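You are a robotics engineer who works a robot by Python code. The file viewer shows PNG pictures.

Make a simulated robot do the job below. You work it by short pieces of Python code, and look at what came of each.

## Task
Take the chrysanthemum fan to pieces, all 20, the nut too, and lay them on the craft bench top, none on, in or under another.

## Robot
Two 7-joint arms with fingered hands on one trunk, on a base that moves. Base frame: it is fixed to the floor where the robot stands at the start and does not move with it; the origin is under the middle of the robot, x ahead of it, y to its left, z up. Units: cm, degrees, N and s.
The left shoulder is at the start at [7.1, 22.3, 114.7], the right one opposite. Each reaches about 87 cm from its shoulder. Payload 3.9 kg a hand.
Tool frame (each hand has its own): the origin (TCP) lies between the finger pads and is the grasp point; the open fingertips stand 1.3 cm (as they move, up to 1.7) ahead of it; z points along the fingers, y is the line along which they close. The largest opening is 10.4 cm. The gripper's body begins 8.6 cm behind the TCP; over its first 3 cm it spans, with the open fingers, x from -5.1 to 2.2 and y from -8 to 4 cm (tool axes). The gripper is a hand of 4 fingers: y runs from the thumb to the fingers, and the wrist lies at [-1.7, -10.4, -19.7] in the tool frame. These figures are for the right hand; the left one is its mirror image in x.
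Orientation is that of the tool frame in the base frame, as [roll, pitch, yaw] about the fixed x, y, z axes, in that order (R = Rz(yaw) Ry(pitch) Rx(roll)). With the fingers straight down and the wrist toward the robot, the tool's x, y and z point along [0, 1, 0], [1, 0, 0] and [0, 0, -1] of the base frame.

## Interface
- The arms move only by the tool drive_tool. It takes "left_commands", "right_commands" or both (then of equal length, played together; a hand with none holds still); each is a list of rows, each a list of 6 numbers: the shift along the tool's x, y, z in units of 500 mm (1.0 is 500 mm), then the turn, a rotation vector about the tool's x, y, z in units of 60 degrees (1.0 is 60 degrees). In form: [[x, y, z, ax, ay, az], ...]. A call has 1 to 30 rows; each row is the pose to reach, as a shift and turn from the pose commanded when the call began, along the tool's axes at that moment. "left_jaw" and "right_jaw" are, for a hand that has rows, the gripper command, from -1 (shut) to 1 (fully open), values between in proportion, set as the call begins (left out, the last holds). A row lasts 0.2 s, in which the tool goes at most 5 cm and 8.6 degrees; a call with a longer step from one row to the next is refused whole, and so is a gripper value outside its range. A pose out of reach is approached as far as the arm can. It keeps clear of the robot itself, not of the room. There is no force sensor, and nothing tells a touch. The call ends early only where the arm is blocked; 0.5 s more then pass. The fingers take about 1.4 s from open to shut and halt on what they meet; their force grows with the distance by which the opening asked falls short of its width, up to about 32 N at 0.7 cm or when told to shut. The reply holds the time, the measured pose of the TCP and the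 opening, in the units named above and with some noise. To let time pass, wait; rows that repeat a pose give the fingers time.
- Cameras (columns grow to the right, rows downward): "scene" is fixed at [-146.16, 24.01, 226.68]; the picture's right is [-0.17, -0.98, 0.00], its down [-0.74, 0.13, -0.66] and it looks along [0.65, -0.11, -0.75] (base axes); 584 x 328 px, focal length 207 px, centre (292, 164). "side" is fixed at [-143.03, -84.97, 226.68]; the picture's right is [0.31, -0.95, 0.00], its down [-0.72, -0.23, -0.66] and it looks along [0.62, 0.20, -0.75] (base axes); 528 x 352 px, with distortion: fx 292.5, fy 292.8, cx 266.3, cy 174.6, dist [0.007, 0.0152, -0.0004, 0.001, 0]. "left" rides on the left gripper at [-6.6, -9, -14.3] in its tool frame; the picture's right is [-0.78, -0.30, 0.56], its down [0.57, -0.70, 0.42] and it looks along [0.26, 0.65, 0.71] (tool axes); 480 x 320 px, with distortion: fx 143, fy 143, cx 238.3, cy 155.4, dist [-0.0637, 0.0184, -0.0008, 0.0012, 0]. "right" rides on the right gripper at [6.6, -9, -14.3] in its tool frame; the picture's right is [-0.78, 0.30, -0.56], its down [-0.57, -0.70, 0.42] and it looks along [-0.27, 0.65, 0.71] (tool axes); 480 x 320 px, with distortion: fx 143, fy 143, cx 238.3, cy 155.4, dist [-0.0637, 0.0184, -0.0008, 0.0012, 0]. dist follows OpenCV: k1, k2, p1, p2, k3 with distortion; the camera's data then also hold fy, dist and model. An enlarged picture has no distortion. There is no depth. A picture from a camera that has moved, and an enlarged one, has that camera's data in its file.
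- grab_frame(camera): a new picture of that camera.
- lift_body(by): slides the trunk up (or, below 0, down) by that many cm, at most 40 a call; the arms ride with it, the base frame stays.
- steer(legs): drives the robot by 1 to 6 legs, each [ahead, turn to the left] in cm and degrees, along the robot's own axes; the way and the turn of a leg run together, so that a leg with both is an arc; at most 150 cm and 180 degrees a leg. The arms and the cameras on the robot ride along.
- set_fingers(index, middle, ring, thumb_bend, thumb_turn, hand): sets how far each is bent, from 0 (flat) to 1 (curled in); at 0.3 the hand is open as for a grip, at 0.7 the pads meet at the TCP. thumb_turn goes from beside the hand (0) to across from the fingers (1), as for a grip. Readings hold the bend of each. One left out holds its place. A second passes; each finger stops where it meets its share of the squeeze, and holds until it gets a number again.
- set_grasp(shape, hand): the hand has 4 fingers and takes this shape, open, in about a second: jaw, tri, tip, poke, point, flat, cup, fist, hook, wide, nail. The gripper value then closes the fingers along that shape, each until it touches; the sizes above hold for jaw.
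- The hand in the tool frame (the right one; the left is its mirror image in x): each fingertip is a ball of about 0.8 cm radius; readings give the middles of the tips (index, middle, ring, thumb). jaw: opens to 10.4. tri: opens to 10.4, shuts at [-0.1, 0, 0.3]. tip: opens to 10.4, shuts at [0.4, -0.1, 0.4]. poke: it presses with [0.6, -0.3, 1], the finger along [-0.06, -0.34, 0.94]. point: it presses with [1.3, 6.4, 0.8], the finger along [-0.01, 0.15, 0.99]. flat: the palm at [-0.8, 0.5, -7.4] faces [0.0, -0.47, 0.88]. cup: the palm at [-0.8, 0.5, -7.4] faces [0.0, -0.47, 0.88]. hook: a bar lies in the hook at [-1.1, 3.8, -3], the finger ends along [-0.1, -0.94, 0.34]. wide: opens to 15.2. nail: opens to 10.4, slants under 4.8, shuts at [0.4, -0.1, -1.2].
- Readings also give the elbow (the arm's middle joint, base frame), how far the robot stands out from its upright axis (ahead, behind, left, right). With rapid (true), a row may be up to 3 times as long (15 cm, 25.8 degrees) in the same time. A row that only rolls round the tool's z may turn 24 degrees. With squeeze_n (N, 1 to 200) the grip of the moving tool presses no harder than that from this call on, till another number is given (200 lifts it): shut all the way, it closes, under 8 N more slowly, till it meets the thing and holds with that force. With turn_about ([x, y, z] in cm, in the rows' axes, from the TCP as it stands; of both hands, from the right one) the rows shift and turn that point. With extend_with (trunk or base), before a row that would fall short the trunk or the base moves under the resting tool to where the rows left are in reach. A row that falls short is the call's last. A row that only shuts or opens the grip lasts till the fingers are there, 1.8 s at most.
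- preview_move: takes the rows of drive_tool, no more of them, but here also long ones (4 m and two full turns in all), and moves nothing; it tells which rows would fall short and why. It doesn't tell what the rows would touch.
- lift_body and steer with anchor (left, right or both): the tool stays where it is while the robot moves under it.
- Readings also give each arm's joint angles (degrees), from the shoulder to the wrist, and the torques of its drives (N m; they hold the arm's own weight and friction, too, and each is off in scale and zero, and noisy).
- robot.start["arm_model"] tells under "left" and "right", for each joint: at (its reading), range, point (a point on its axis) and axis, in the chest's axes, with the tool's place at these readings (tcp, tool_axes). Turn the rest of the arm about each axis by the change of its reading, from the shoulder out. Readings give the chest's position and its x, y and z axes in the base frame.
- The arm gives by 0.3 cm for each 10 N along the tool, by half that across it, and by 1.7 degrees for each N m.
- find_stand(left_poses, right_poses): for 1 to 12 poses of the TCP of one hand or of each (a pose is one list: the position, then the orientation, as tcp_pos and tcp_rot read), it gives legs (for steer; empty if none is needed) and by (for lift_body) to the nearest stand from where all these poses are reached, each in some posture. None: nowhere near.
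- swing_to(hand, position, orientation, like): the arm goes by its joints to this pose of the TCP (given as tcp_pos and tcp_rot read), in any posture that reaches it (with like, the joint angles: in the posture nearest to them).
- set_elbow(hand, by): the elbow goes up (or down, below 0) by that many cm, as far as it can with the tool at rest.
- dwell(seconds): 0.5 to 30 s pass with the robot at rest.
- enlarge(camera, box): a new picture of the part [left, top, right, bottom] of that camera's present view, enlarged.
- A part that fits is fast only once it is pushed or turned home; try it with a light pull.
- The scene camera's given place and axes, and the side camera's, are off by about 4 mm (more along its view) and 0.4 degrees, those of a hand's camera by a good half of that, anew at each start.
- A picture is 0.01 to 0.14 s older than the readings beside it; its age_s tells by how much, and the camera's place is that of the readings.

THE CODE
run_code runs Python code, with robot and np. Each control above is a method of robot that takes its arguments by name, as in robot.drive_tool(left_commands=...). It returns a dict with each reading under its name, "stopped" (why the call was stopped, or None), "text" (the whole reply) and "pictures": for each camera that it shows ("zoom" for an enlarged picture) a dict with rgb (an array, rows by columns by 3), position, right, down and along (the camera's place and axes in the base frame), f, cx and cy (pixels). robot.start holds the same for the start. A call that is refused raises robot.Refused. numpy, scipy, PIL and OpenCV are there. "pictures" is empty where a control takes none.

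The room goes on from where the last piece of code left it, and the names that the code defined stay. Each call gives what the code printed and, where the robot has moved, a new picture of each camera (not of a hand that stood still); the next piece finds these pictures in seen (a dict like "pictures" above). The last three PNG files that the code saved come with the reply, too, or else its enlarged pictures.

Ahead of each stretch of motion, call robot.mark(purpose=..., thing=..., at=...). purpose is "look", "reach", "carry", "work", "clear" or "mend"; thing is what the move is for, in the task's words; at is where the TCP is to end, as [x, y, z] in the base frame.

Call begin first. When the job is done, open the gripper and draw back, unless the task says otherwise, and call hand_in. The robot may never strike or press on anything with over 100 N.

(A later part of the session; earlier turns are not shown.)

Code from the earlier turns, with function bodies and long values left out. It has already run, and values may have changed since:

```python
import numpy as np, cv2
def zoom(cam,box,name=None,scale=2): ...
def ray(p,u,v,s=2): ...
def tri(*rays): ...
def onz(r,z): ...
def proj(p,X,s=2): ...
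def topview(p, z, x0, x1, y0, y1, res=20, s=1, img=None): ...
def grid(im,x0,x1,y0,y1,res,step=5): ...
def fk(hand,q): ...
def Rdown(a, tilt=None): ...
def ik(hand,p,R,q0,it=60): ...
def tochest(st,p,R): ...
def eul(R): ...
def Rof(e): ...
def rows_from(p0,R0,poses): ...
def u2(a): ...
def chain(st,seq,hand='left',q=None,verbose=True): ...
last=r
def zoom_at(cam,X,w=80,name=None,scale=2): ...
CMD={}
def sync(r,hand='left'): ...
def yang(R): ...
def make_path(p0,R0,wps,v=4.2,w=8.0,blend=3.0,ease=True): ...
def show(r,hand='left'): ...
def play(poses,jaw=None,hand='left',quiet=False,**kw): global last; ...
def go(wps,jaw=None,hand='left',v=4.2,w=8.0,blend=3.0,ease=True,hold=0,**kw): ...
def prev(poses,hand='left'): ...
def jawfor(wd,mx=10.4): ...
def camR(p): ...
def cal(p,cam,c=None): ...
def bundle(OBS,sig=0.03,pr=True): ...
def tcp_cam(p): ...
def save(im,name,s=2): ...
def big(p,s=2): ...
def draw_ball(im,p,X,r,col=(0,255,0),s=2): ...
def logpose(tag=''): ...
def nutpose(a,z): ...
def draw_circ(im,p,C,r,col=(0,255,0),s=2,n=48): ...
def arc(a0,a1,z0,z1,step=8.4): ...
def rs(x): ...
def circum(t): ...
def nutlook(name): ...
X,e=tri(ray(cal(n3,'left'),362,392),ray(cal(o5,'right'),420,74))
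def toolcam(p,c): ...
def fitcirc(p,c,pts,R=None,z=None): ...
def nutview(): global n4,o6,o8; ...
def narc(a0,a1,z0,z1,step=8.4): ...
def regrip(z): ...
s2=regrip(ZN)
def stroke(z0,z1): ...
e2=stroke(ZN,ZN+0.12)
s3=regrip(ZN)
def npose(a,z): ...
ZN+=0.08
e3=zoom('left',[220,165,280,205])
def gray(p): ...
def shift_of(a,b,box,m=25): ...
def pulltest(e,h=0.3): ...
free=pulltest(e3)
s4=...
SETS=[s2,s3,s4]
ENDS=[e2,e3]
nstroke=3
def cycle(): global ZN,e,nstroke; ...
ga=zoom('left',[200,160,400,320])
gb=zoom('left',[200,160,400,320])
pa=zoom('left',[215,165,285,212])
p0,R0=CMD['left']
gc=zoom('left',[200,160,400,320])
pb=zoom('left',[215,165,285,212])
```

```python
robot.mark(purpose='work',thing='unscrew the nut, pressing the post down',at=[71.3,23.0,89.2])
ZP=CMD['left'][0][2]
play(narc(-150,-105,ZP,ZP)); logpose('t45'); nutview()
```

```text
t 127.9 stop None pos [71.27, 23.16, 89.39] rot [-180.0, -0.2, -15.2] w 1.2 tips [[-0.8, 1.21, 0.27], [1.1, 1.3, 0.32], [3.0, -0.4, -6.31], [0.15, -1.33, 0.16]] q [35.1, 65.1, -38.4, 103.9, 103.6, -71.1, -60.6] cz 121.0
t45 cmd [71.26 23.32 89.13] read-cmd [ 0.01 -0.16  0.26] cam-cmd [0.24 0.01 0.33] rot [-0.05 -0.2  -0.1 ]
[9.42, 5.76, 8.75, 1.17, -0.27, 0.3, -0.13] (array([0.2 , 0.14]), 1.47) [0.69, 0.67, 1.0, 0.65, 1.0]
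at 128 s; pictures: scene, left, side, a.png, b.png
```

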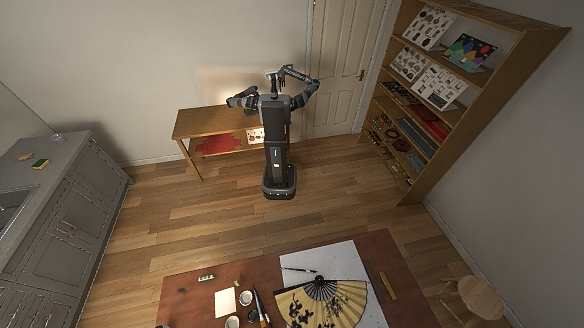

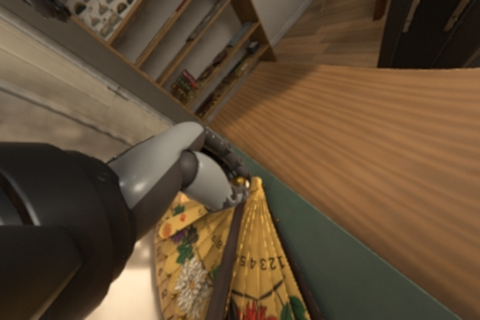

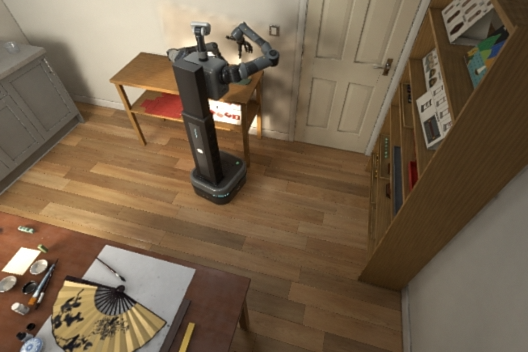

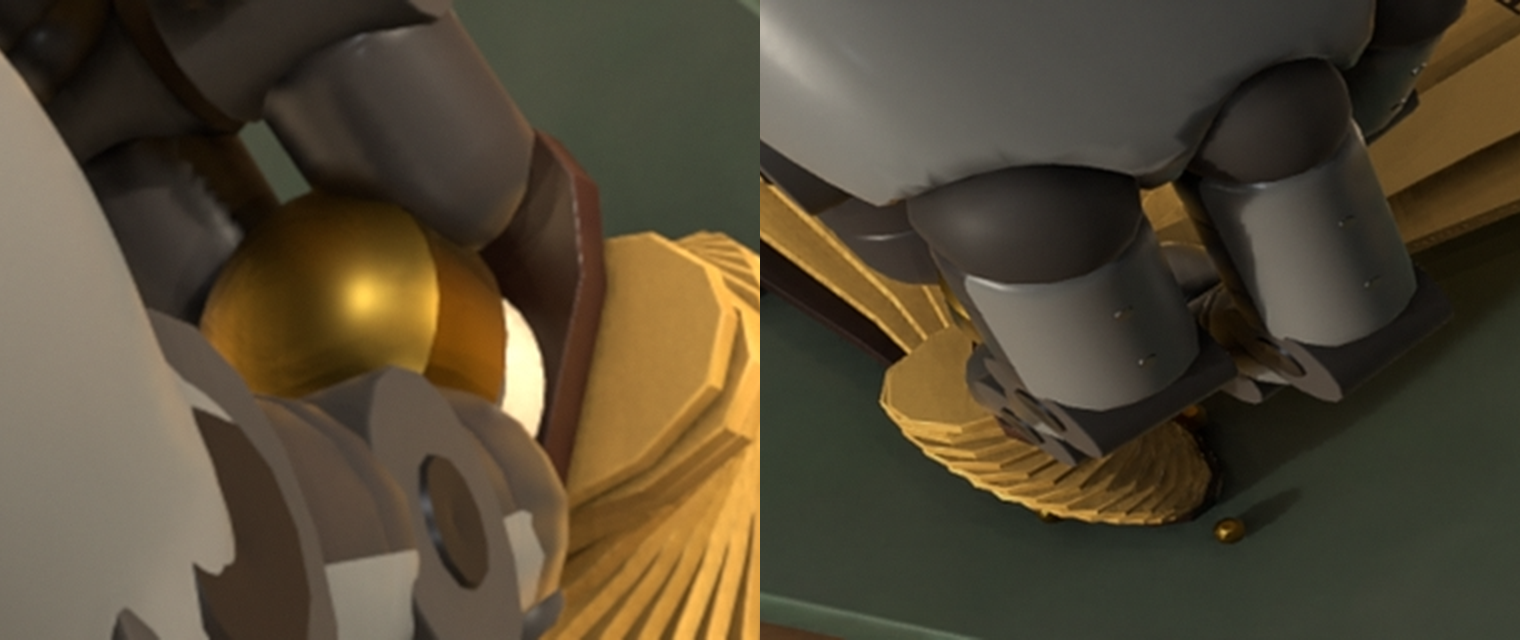

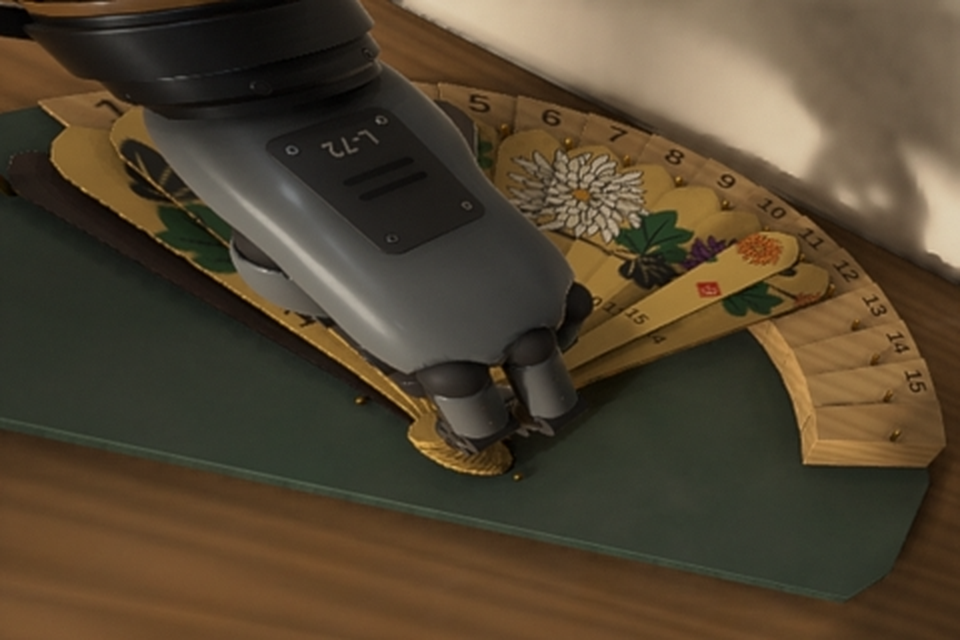

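```python
play(narc(-105,30,ZP,ZP+0.1)); logpose('end'); print(circum(last['left_fingertips']),last['left_joint torques'])
ep=zoom('left',[220,165,280,205])
p0,R0=CMD['left']
play([(np.r_[p0[:2],ZP+0.45],R0),(np.r_[p0[:2],ZN],R0)]); logpose('eased')
e=zoom('left',[220,165,280,205])
save(np.hstack([big(g)[:,150:790] for g in (ENDS[-1],ep,e)]),'a.png')
o7=zoom('right',[0,70,200,203],'c.png')
```

```text
t 131.6 stop None pos [71.31, 22.74, 89.43] rot [179.9, 0.3, 119.4] w 1.2 tips [[-0.8, 1.21, 0.27], [1.08, 1.26, 0.26], [3.0, -0.4, -6.31], [-0.02, -1.3, 0.29]] q [22.0, 44.7, -43.6, 121.5, 10.3, -103.7, 92.8] cz 120.79
end cmd [71.35 22.94 89.23] read-cmd [-0.04 -0.2   0.2 ] cam-cmd [ 0.09 -0.15  0.28] rot [-0.19 -0.3  -0.48]
(array([0.17, 0.14]), 1.45) [8.93, 3.47, 7.03, 1.65, -0.92, -0.27, -0.12]
t 132.5 stop None pos [71.23, 22.77, 89.77] rot [180.0, 0.1, 119.5] w 1.09 tips [[-0.8, 1.21, 0.27], [1.14, 1.4, 0.41], [3.0, -0.4, -6.31], [-0.02, -1.3, 0.29]] q [22.3, 44.5, -43.3, 121.9, 10.7, -104.7, 92.5] cz 120.88
eased cmd [71.35 22.94 89.88] read-cmd [-0.12 -0.17 -0.11] cam-cmd [ 0.04 -0.16 -0.03] rot [-0.14 -0.07 -0.41]
at 132 s; pictures: scene, left, side, a.png, c.png
```

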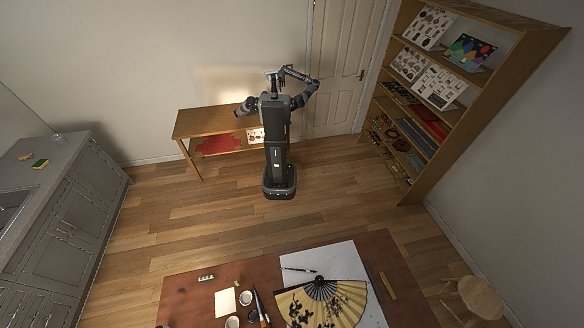

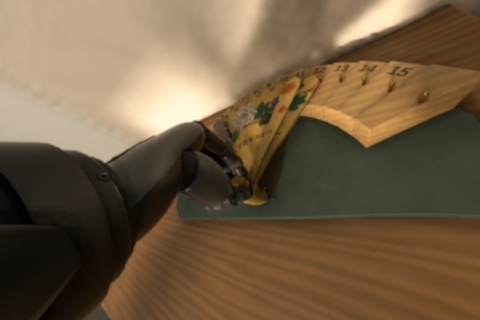

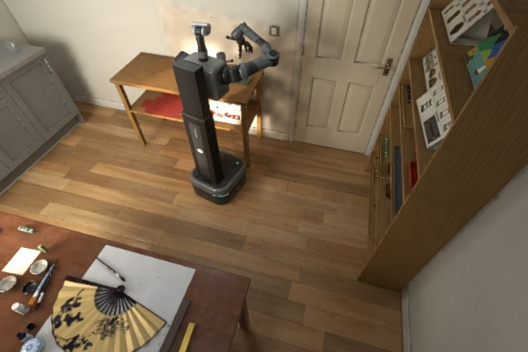

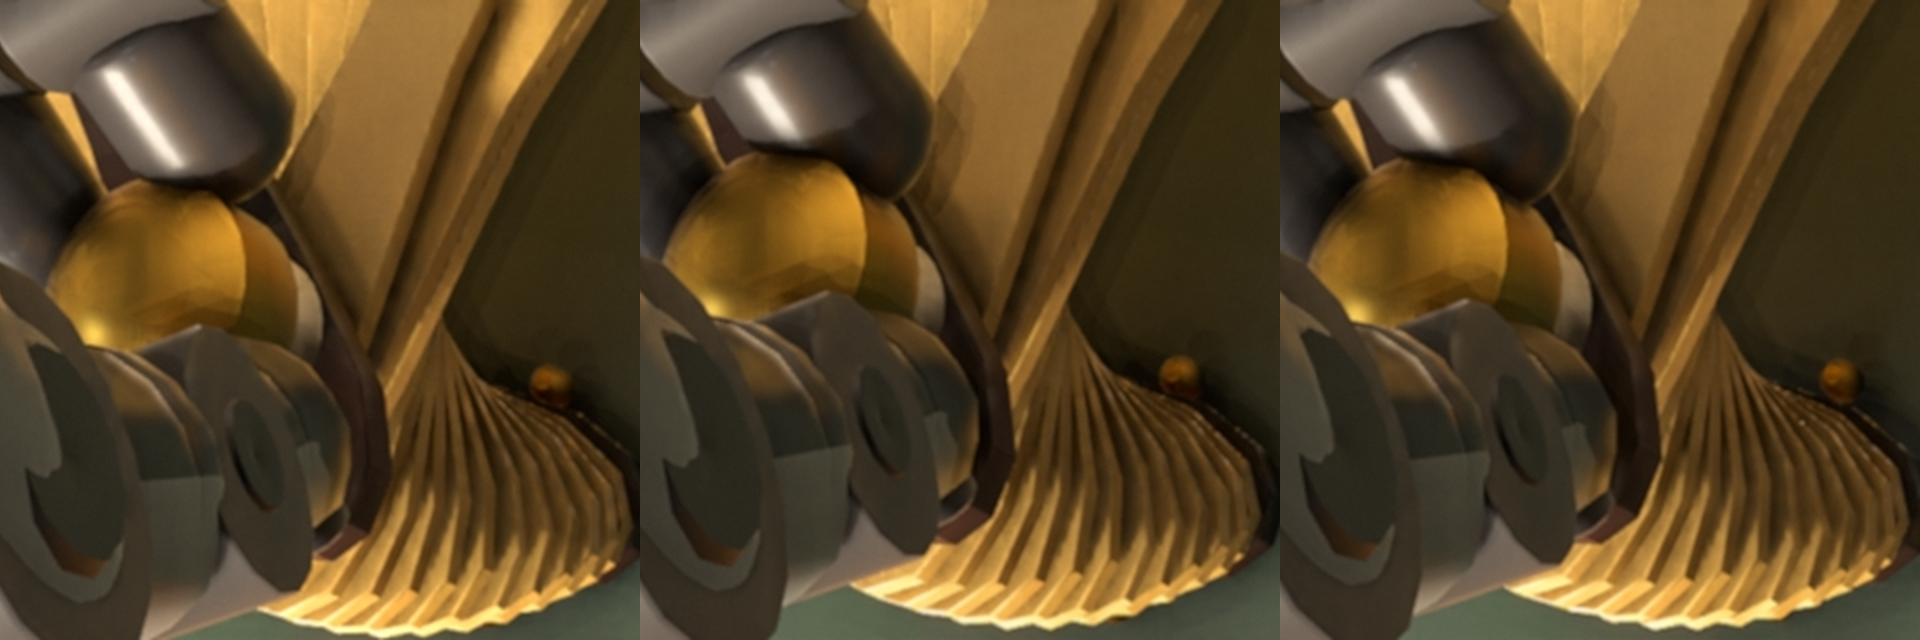

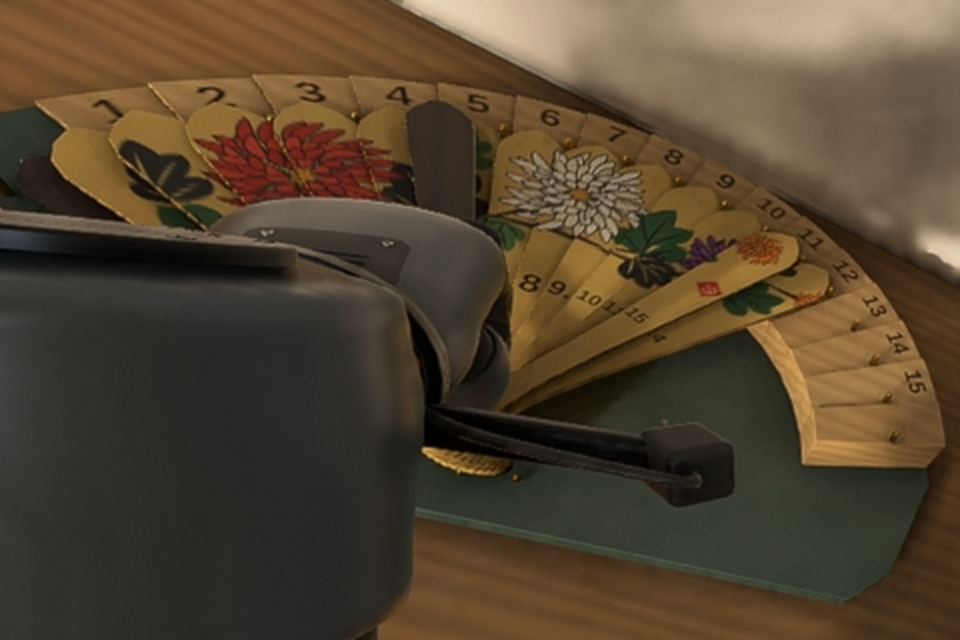

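```python
robot.mark(purpose='work',thing='try the nut with a light pull',at=[71.3,22.9,90.4])
play([npose(24,ZN+0.15),npose(18,ZN+0.3),npose(24,ZN+0.4),npose(31,ZN+0.5),npose(33,ZN+0.55)]); logpose('wiggle')
e2_=zoom('left',[220,165,280,205])
save(np.hstack([big(g)[:,100:900] for g in (e,e2_)]),'a.png')
o7=zoom('right',[60,150,140,203],'b.png')
```

```text
t 133.8 stop None pos [71.3, 22.79, 90.37] rot [-179.9, 0.1, 122.8] w 1.08 tips [[-0.8, 1.21, 0.27], [1.14, 1.4, 0.41], [3.0, -0.4, -6.31], [-0.02, -1.3, 0.29]] q [23.3, 43.4, -42.9, 121.6, 10.9, -107.8, 94.6] cz 120.75
wiggle cmd [71.36 22.94 90.43] read-cmd [-0.06 -0.15 -0.06] cam-cmd [ 0.03 -0.07  0.04] rot [-0.04 -0.02 -0.33]
at 135 s; pictures: scene, left, side, a.png, b.png
```

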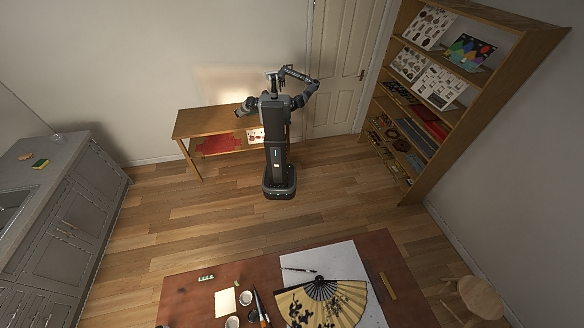

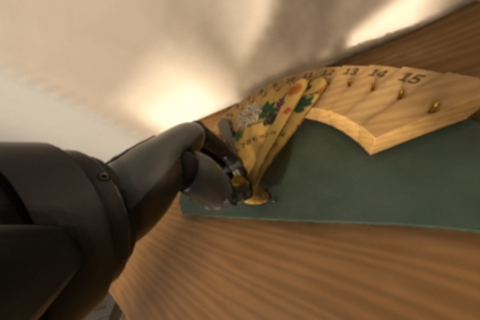

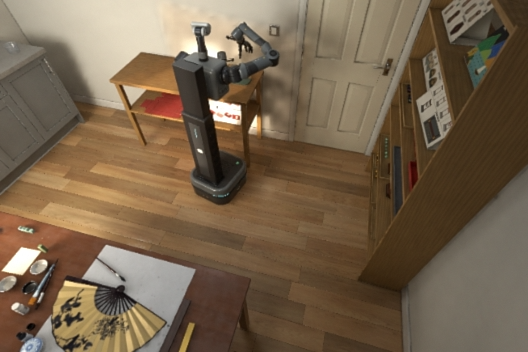

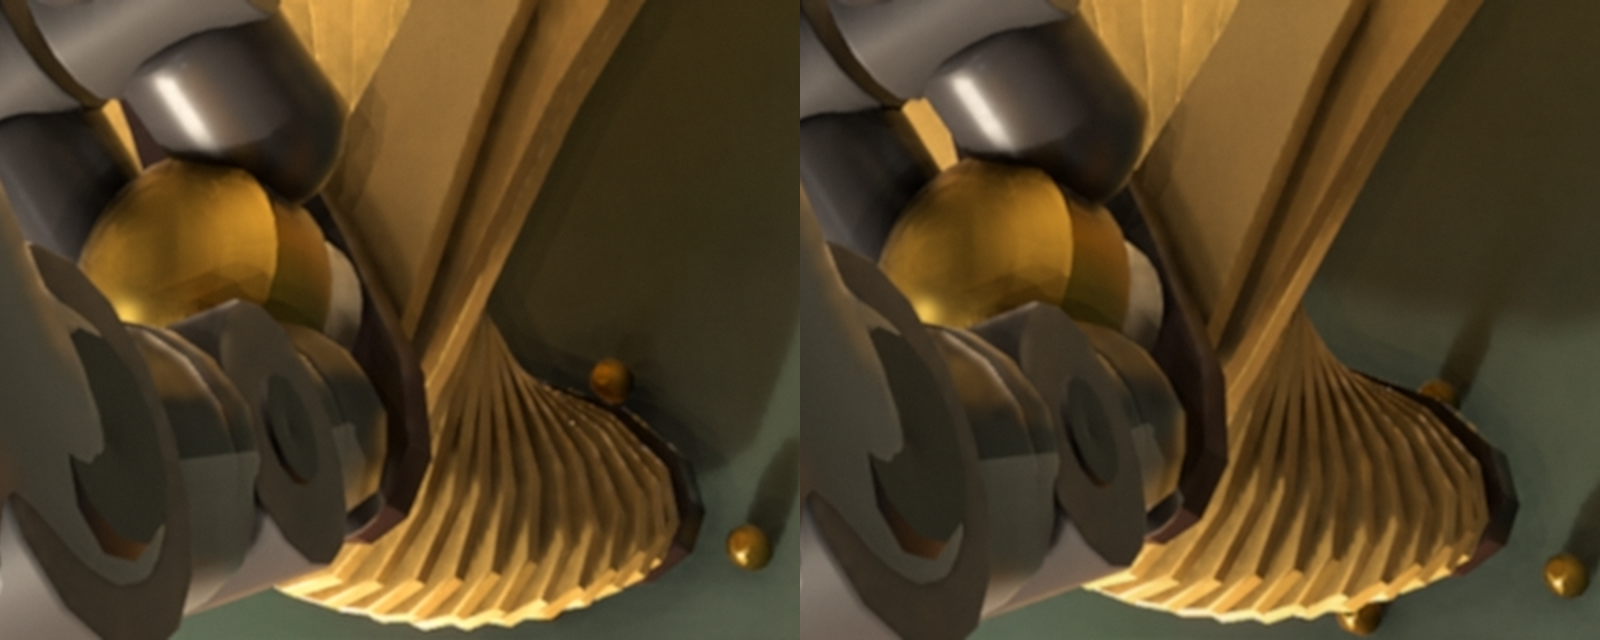

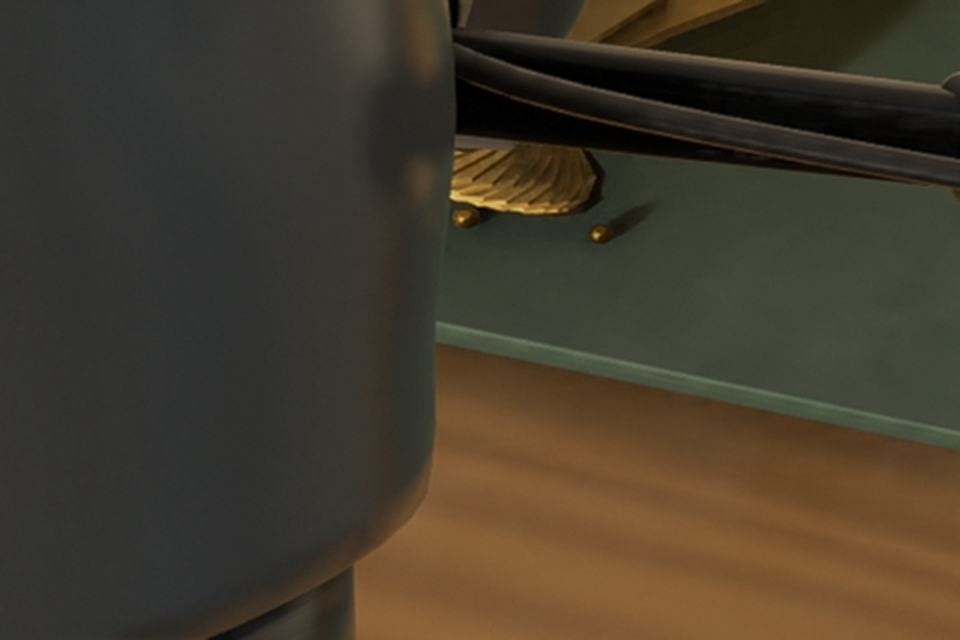

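```python
robot.mark(purpose='work',thing='set the fan down in its seat',at=[71.3,22.8,89.8])
p,R=npose(30,ZN)
play([(p+[-0.05,-0.2,0.3],R),(p+[-0.05,-0.2,-0.05],R),(p+[-0.05,-0.2,-0.2],R)],quiet=True)
e=zoom('left',[220,165,280,205],'b.png')
s=regrip(ZN); SETS.append(s); print(shift_of(s4,s,(165,100,315,255),40))
save(np.hstack([big(s)[:,280:880] for s in SETS[-3:]]),'a.png')
```

```text
t 140.0 stop None pos [71.37, 23.21, 89.8] rot [-180.0, -0.2, -60.3] w 3.77 tips [[-0.83, 2.58, 0.3], [1.12, 2.62, 0.44], [3.01, -0.66, -5.32], [-0.01, -2.7, 0.3]] q [49.0, 53.4, -45.4, 87.8, 107.2, -99.7, -97.6] cz 120.79
set cmd [71.41 23.43 89.88] read-cmd [-0.04 -0.22 -0.08] cam-cmd [-0.   -0.26  0.16] rot [-0.27 -0.07 -0.06]
((2, -4), 0.95)
at 140 s; pictures: scene, left, side, b.png, a.png
```

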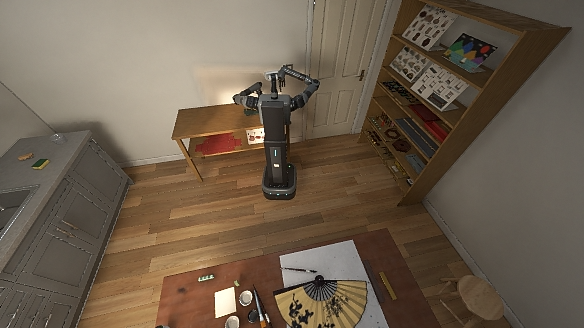

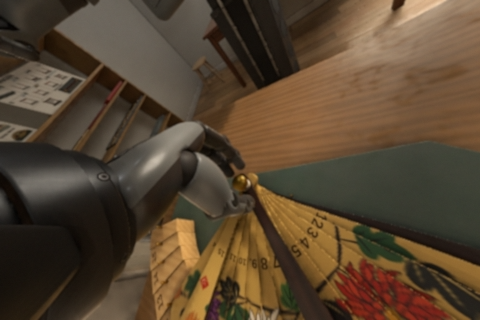

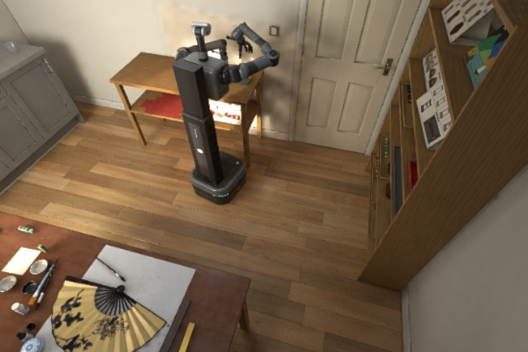

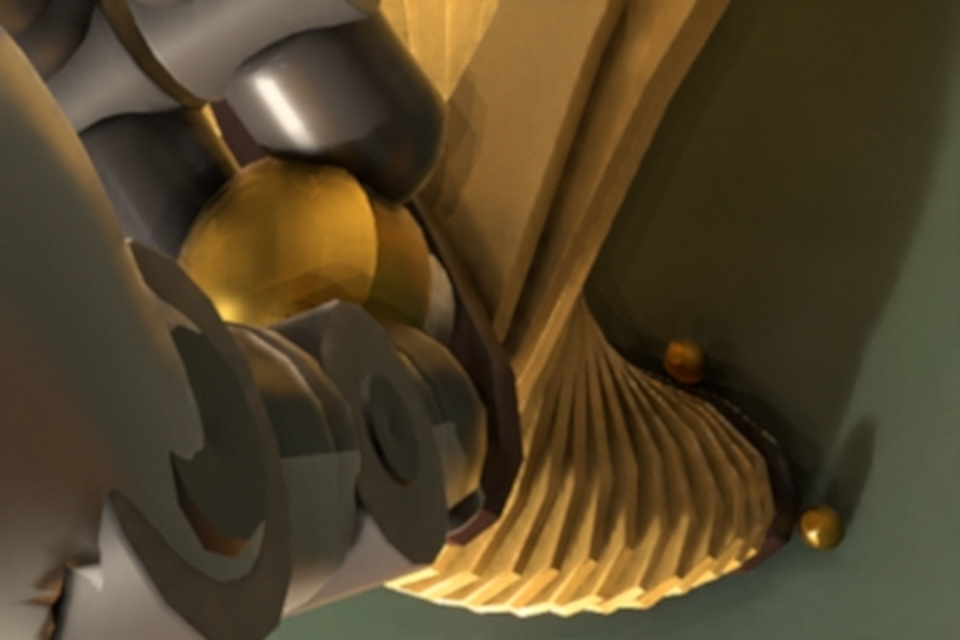

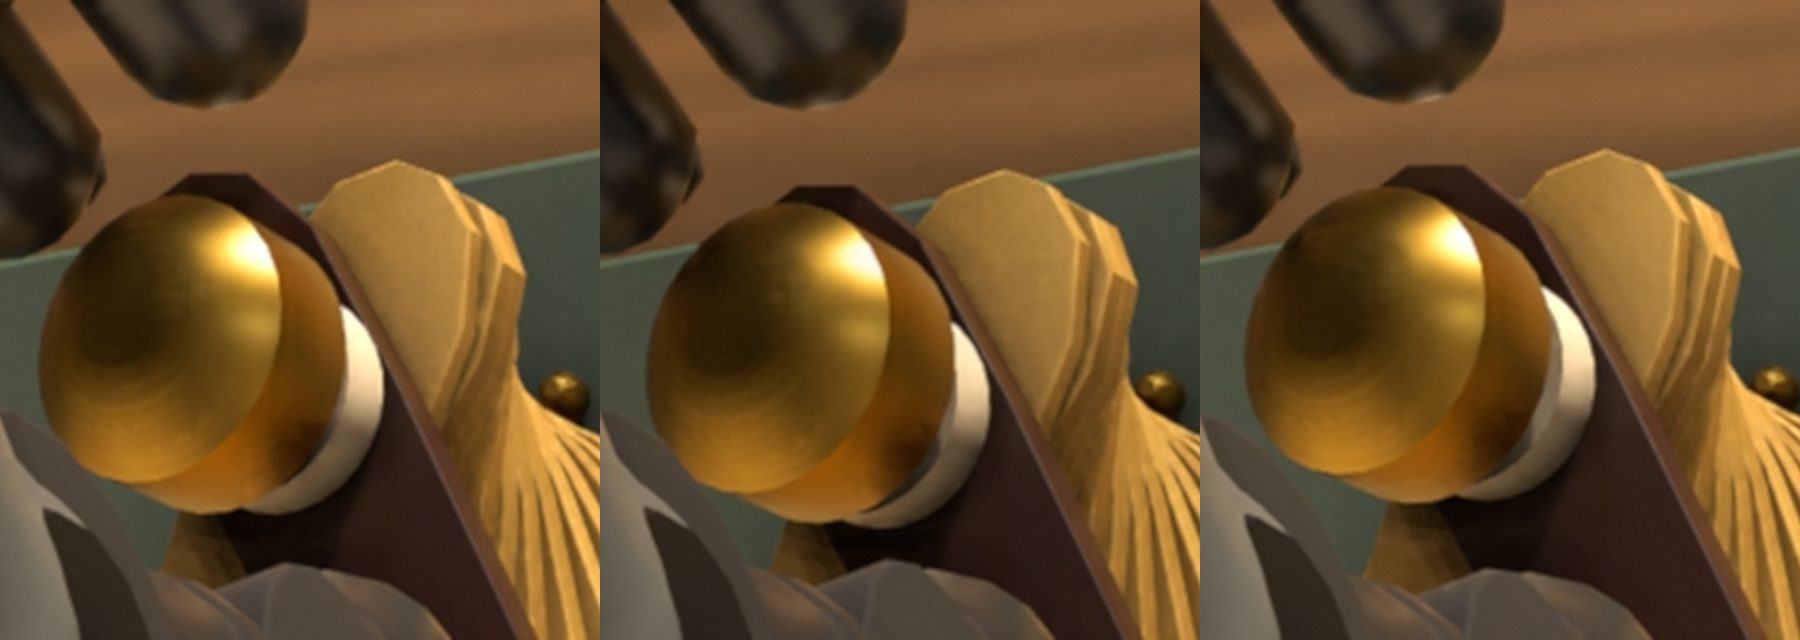

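```python
def pcycle(press=0.6):
    global ZN,nstroke,e
    robot.mark(purpose='work',thing='unscrew the nut, pressing the post down',at=[71.3,22.9,round(ZN-0.3,1)])
    play([CMD['left']],jaw=jawfor(0.5),squeeze_n=18,quiet=True); print('grip',circum(last['left_fingertips']))
    A=narc(-150,30,ZN,ZN+0.06); n=len(A)
    dz=np.full(n,press); dz[0]=press*0.6; dz[-2]=press*0.7; dz[-1]=0.15
    play([(p-[0,0,d],R) for (p,R),d in zip(A,dz)]); logpose('end'); ZN+=0.06; nstroke+=1
    c,rr=circum(last['left_fingertips']); print(c,rr)
    e=zoom('left',[220,165,280,205]); ENDS.append(e)
    if abs(c[0])>0.6 or last['left_gripper_width']<0.7: print('grip off'); return 'bad'
    if pulltest(e,0.5): return 'free'
    p0,R0=CMD['left']; play([(np.r_[p0[:2]+[-0.03,-0.08],ZN-0.1],R0)],quiet=True)
    s=regrip(ZN); SETS.append(s)
    sh=shift_of(s4,s,(165,100,315,255),40); print('nut shift',sh)
    if np.hypot(*sh[0])>28 or sh[1]<0.7: return 'moved'
    return 'ok'
st=pcycle(); print(st)
save(np.hstack([big(s)[:,280:880] for s in SETS[-3:]]),'b.png')
```

```text
grip (array([0.22, 0.13]), 1.51)
t 146.1 stop None pos [71.27, 22.75, 89.66] rot [179.9, 0.0, 119.8] w 1.18 tips [[-0.76, 1.2, 0.3], [1.04, 1.31, 0.35], [3.02, -0.41, -6.44], [0.02, -1.32, 0.19]] q [22.8, 45.2, -44.1, 121.9, 11.1, -104.7, 93.7] cz 120.8
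end cmd [71.35 22.94 89.79] read-cmd [-0.08 -0.19 -0.13] cam-cmd [ 0.05 -0.25 -0.1 ] rot [ 0.01 -0.12 -0.03]
[0.21 0.12] 1.45
stack shift ((4, 0), 0.97) ball shift ((6, 3), 0.59)
t 151.8 stop None pos [71.32, 23.11, 89.86] rot [-179.8, -0.2, -60.3] w 3.69 tips [[-0.9, 2.5, 0.4], [1.06, 2.59, 0.33], [3.02, -0.71, -5.41], [0.0, -2.63, 0.32]] q [49.0, 53.7, -45.6, 88.0, 107.3, -99.5, -97.6] cz 120.93
set cmd [71.41 23.43 89.94] read-cmd [-0.09 -0.32 -0.08] cam-cmd [ 0.08 -0.06  0.03] rot [-0.1  -0.09 -0.08]
nut shift ((1, 1), 0.97)
ok
at 152 s; pictures: scene, side, a.png, b.png
```

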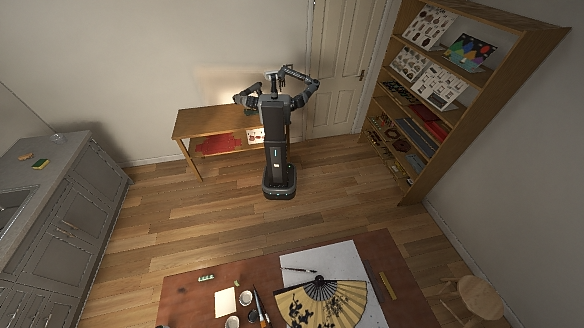

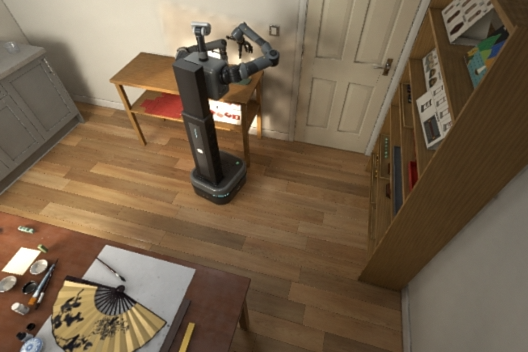

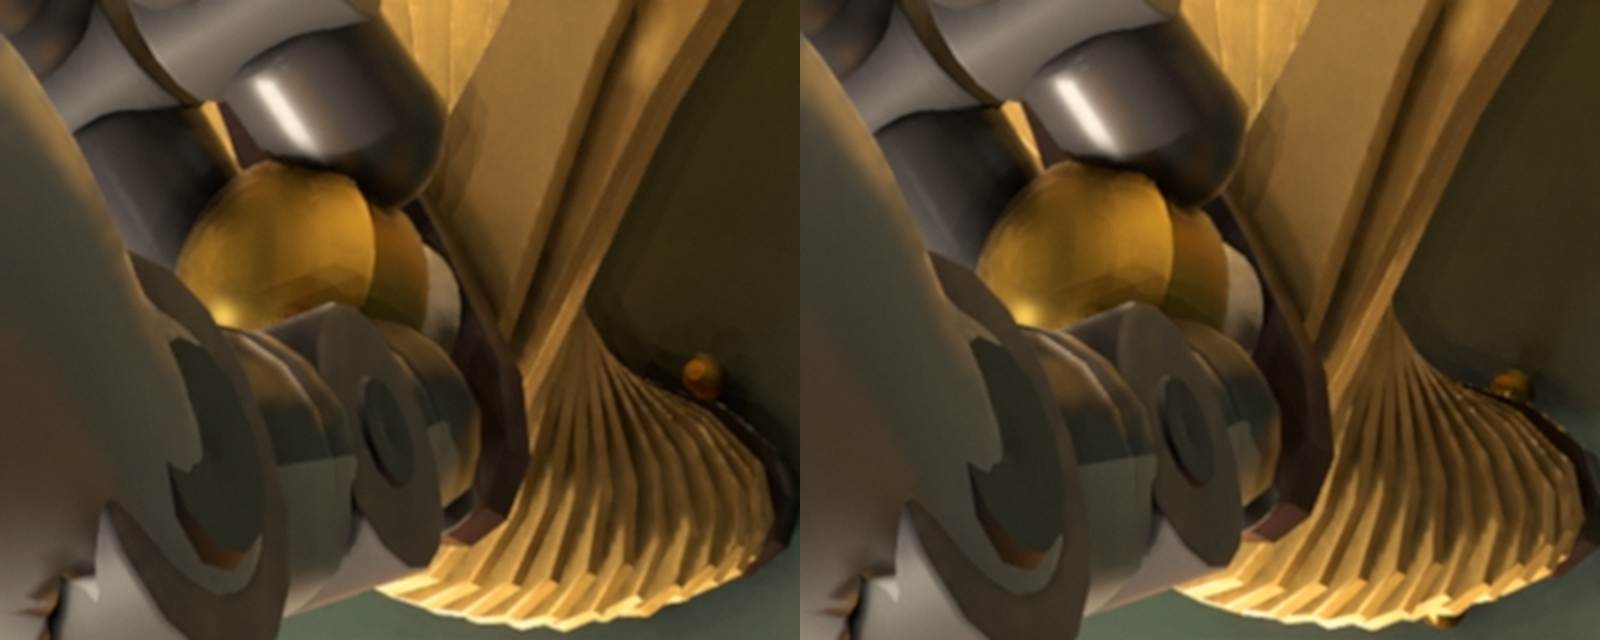

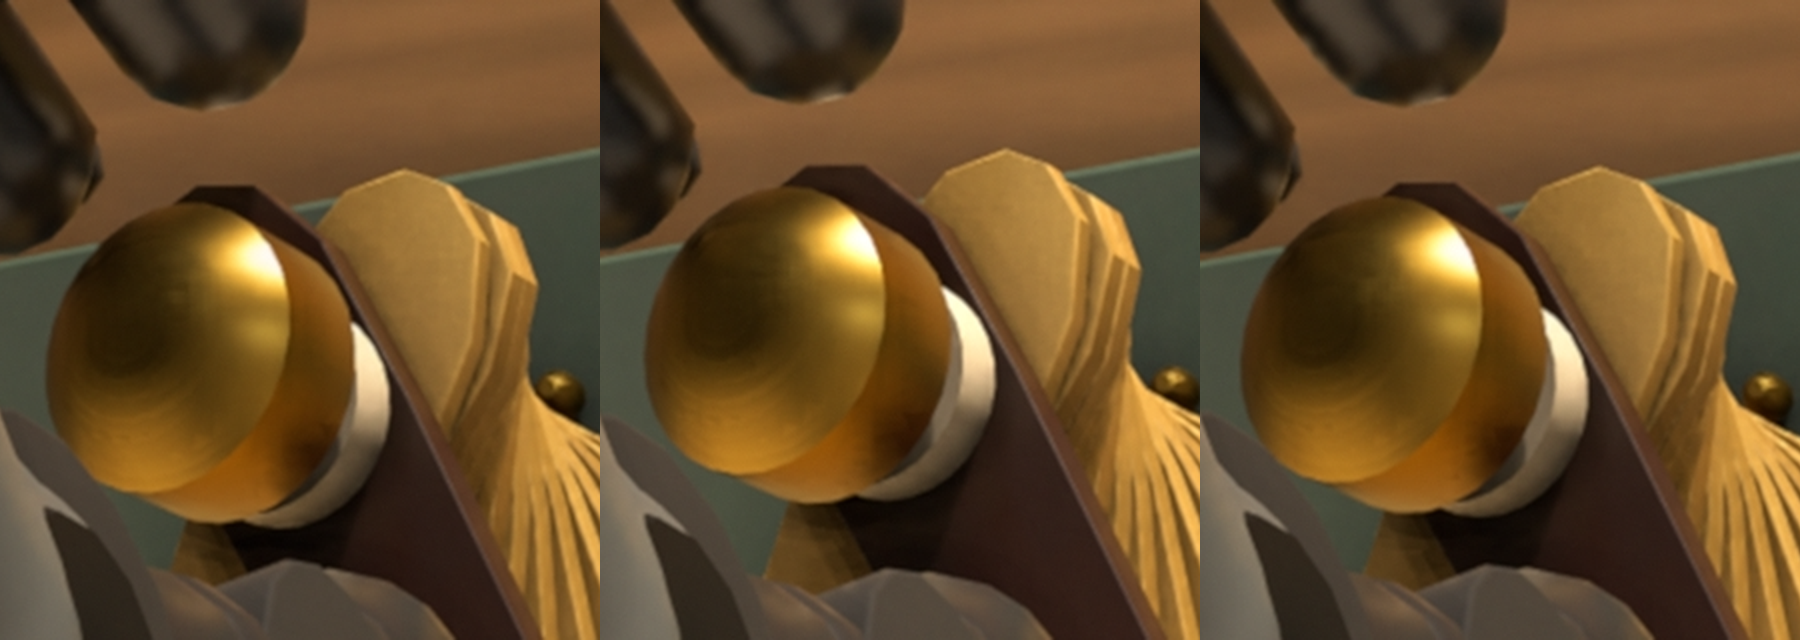

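```python
def pulltest(e,h=0.3):
    p0,R0=CMD['left']
    play([(p0+[0,0,h],R0)]*2,quiet=True); nb=zoom('left',[220,165,280,205])
    st=shift_of(e,nb,(270,190,380,300)); top=shift_of(e,nb,(235,90,290,200))
    print('stack shift',st,'top shift',top)
    save(np.hstack([big(e)[:,:800],big(nb)[:,:800]]),'a.png')
    return 0.8*top[0][0]+0.6*top[0][1]>5.5
for k in range(3):
    st=pcycle(0.55); print(nstroke,st)
    if st!='ok': break
save(np.hstack([big(s)[:,280:880] for s in SETS[-3:]]),'b.png')
o7=zoom('right',[0,70,200,203],'c.png')
```

```text
grip (array([0.27, 0.13]), 1.54)
t 158.2 stop None pos [71.27, 22.78, 89.69] rot [179.9, 0.1, 119.8] w 1.51 tips [[-0.78, 1.26, 0.29], [1.12, 1.42, 0.29], [2.99, -0.53, -6.38], [-0.02, -1.35, 0.19]] q [23.4, 46.1, -44.8, 122.2, 12.0, -104.5, 94.7] cz 120.9
end cmd [71.35 22.94 89.85] read-cmd [-0.08 -0.16 -0.16] cam-cmd [ 0.04 -0.16 -0.  ] rot [-0.09 -0.21  0.  ]
[0.27 0.15] 1.53
stack shift ((6, 7), 0.97) top shift ((7, 9), 0.99)
7 free
at 159 s; pictures: scene, left, side, a.png, b.png, c.png
```

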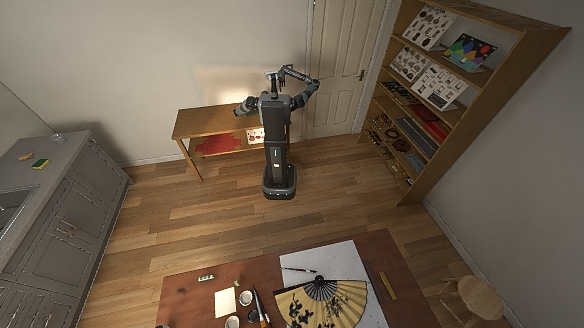

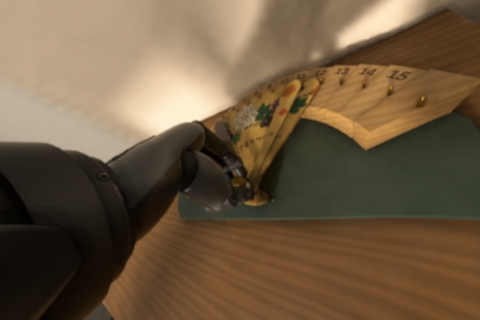

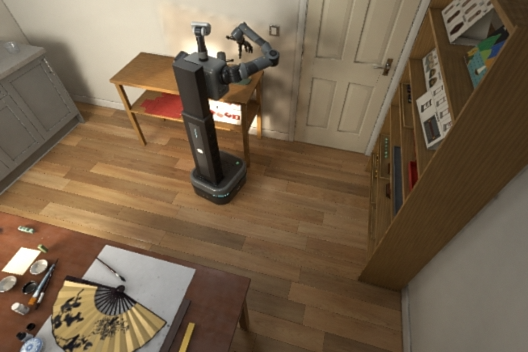

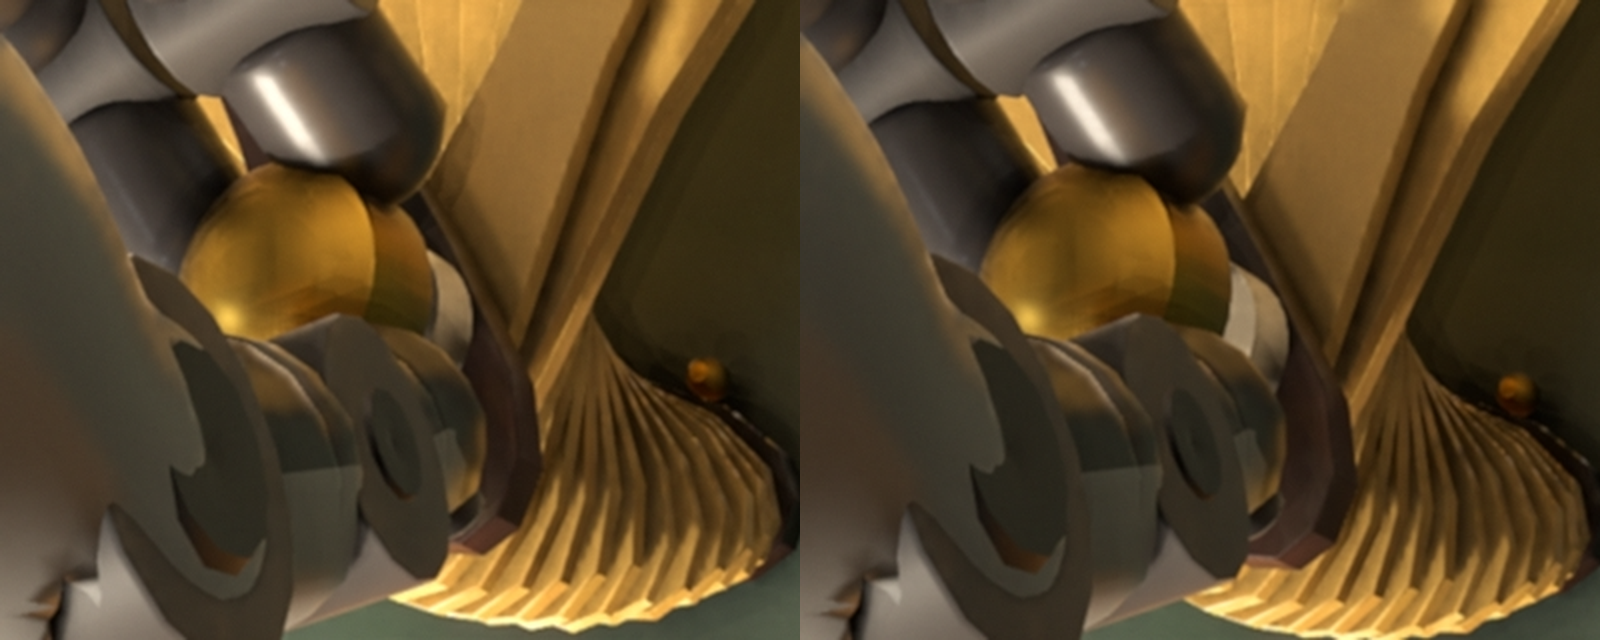

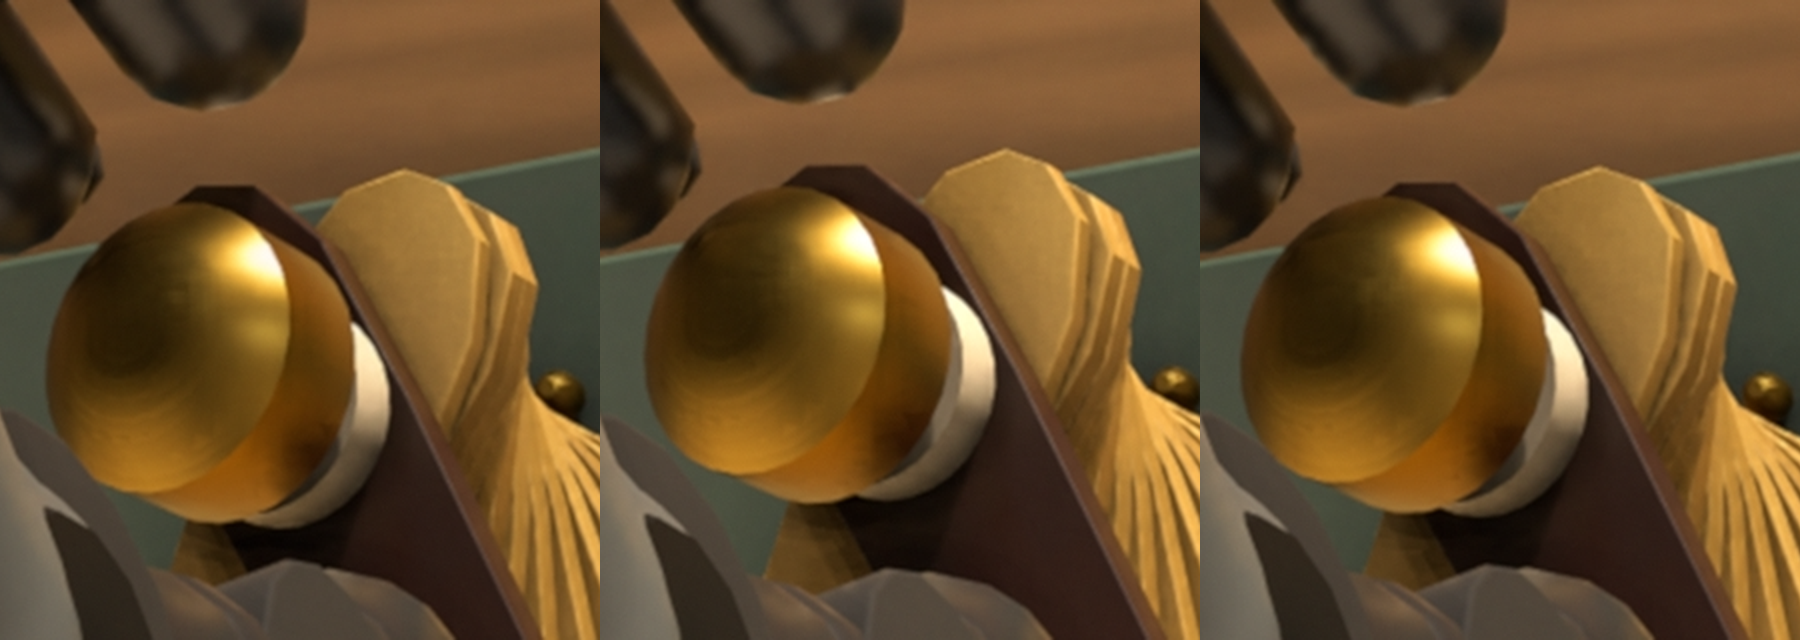

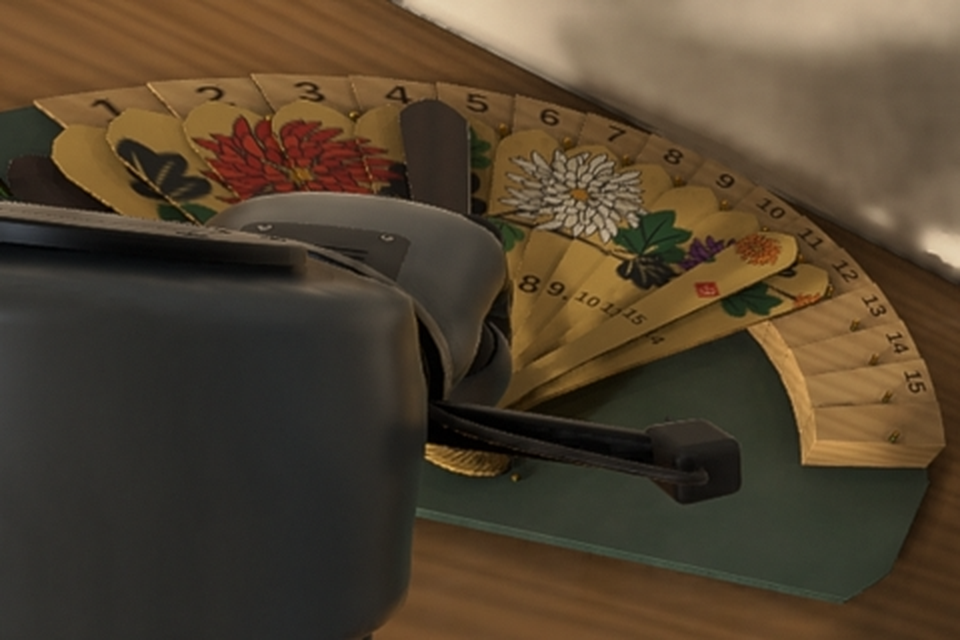

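```python
robot.mark(purpose='carry',thing='nut',at=[61,41,83.4])
p0,R0=CMD['left']
play([(p0+[0,0,0.5],R0),(p0+[0,0,1.2],R0),(p0+[0,0,2.2],R0)])
u1=zoom('left',[220,160,290,207],'a.png')
print(circum(last['left_fingertips']))
```

```text
t 160.3 stop None pos [71.06, 22.75, 92.4] rot [179.9, 0.0, 119.7] w 1.39 tips [[-0.82, 1.22, 0.29], [1.15, 1.3, 0.34], [2.99, -0.53, -6.38], [0.06, -1.47, 0.16]] q [24.9, 45.9, -42.5, 124.3, 13.9, -108.0, 93.2] cz 120.9
(array([0.21, 0.07]), 1.55)
at 160 s; pictures: scene, left, side, a.png
```

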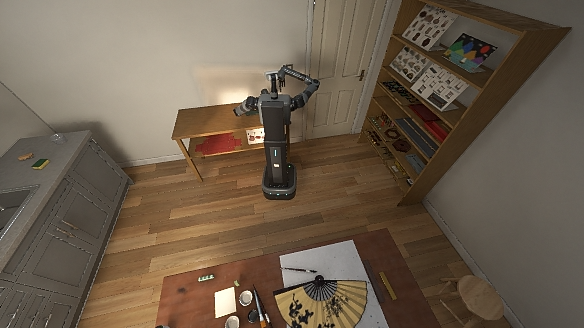

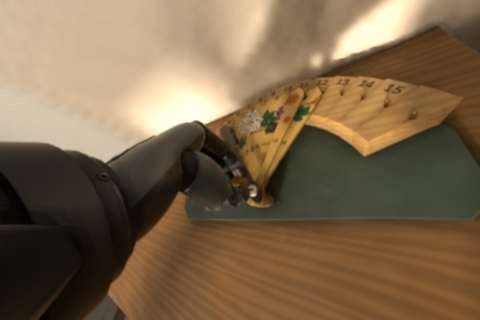

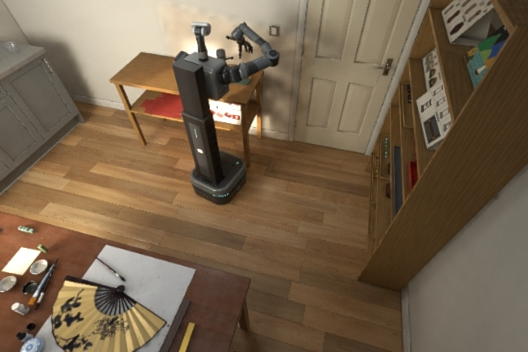

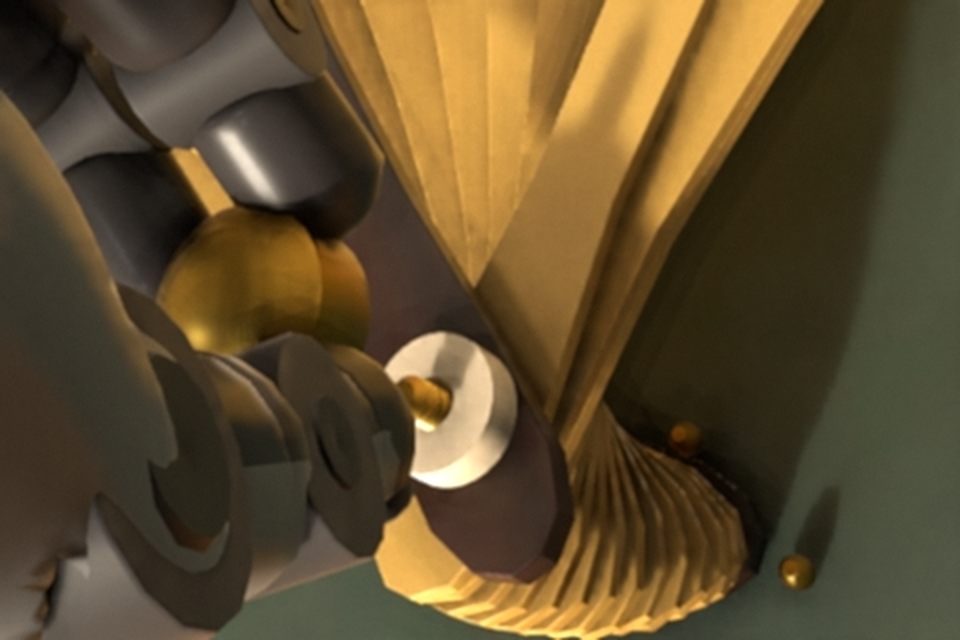

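```python
Rn=Rdown(-50)
go([([66,33,92],Rdown(-12)),([61,41,88],Rn),([61,41,83.6],Rn,1.6)]); logpose('nut down'); print(last['left_joint torques'])
v1=zoom('left',[210,155,290,208],'a.png')
v2=zoom_at('right',[71.3,23,87],40,'b.png')
v3=zoom('right',[0,70,200,203],'c.png')
```

```text
t 163.6 stop None pos [61.04, 41.0, 83.33] rot [-180.0, 0.0, 39.8] w 1.45 tips [[-0.82, 1.22, 0.29], [1.1, 1.41, 0.4], [2.99, -0.53, -6.38], [0.0, -1.28, 0.17]] q [-43.5, 86.9, 7.3, 128.6, 81.2, -26.6, -18.3] cz 120.95
nut down cmd [61.  41.  83.6] read-cmd [ 0.04  0.   -0.27] cam-cmd [ 0.06  0.09 -0.19] rot [ 0.18 -0.03 -0.05]
[2.9, 5.45, 9.81, 0.54, -0.75, 0.54, -0.02]
at 164 s; pictures: scene, left, side, a.png, b.png, c.png
```

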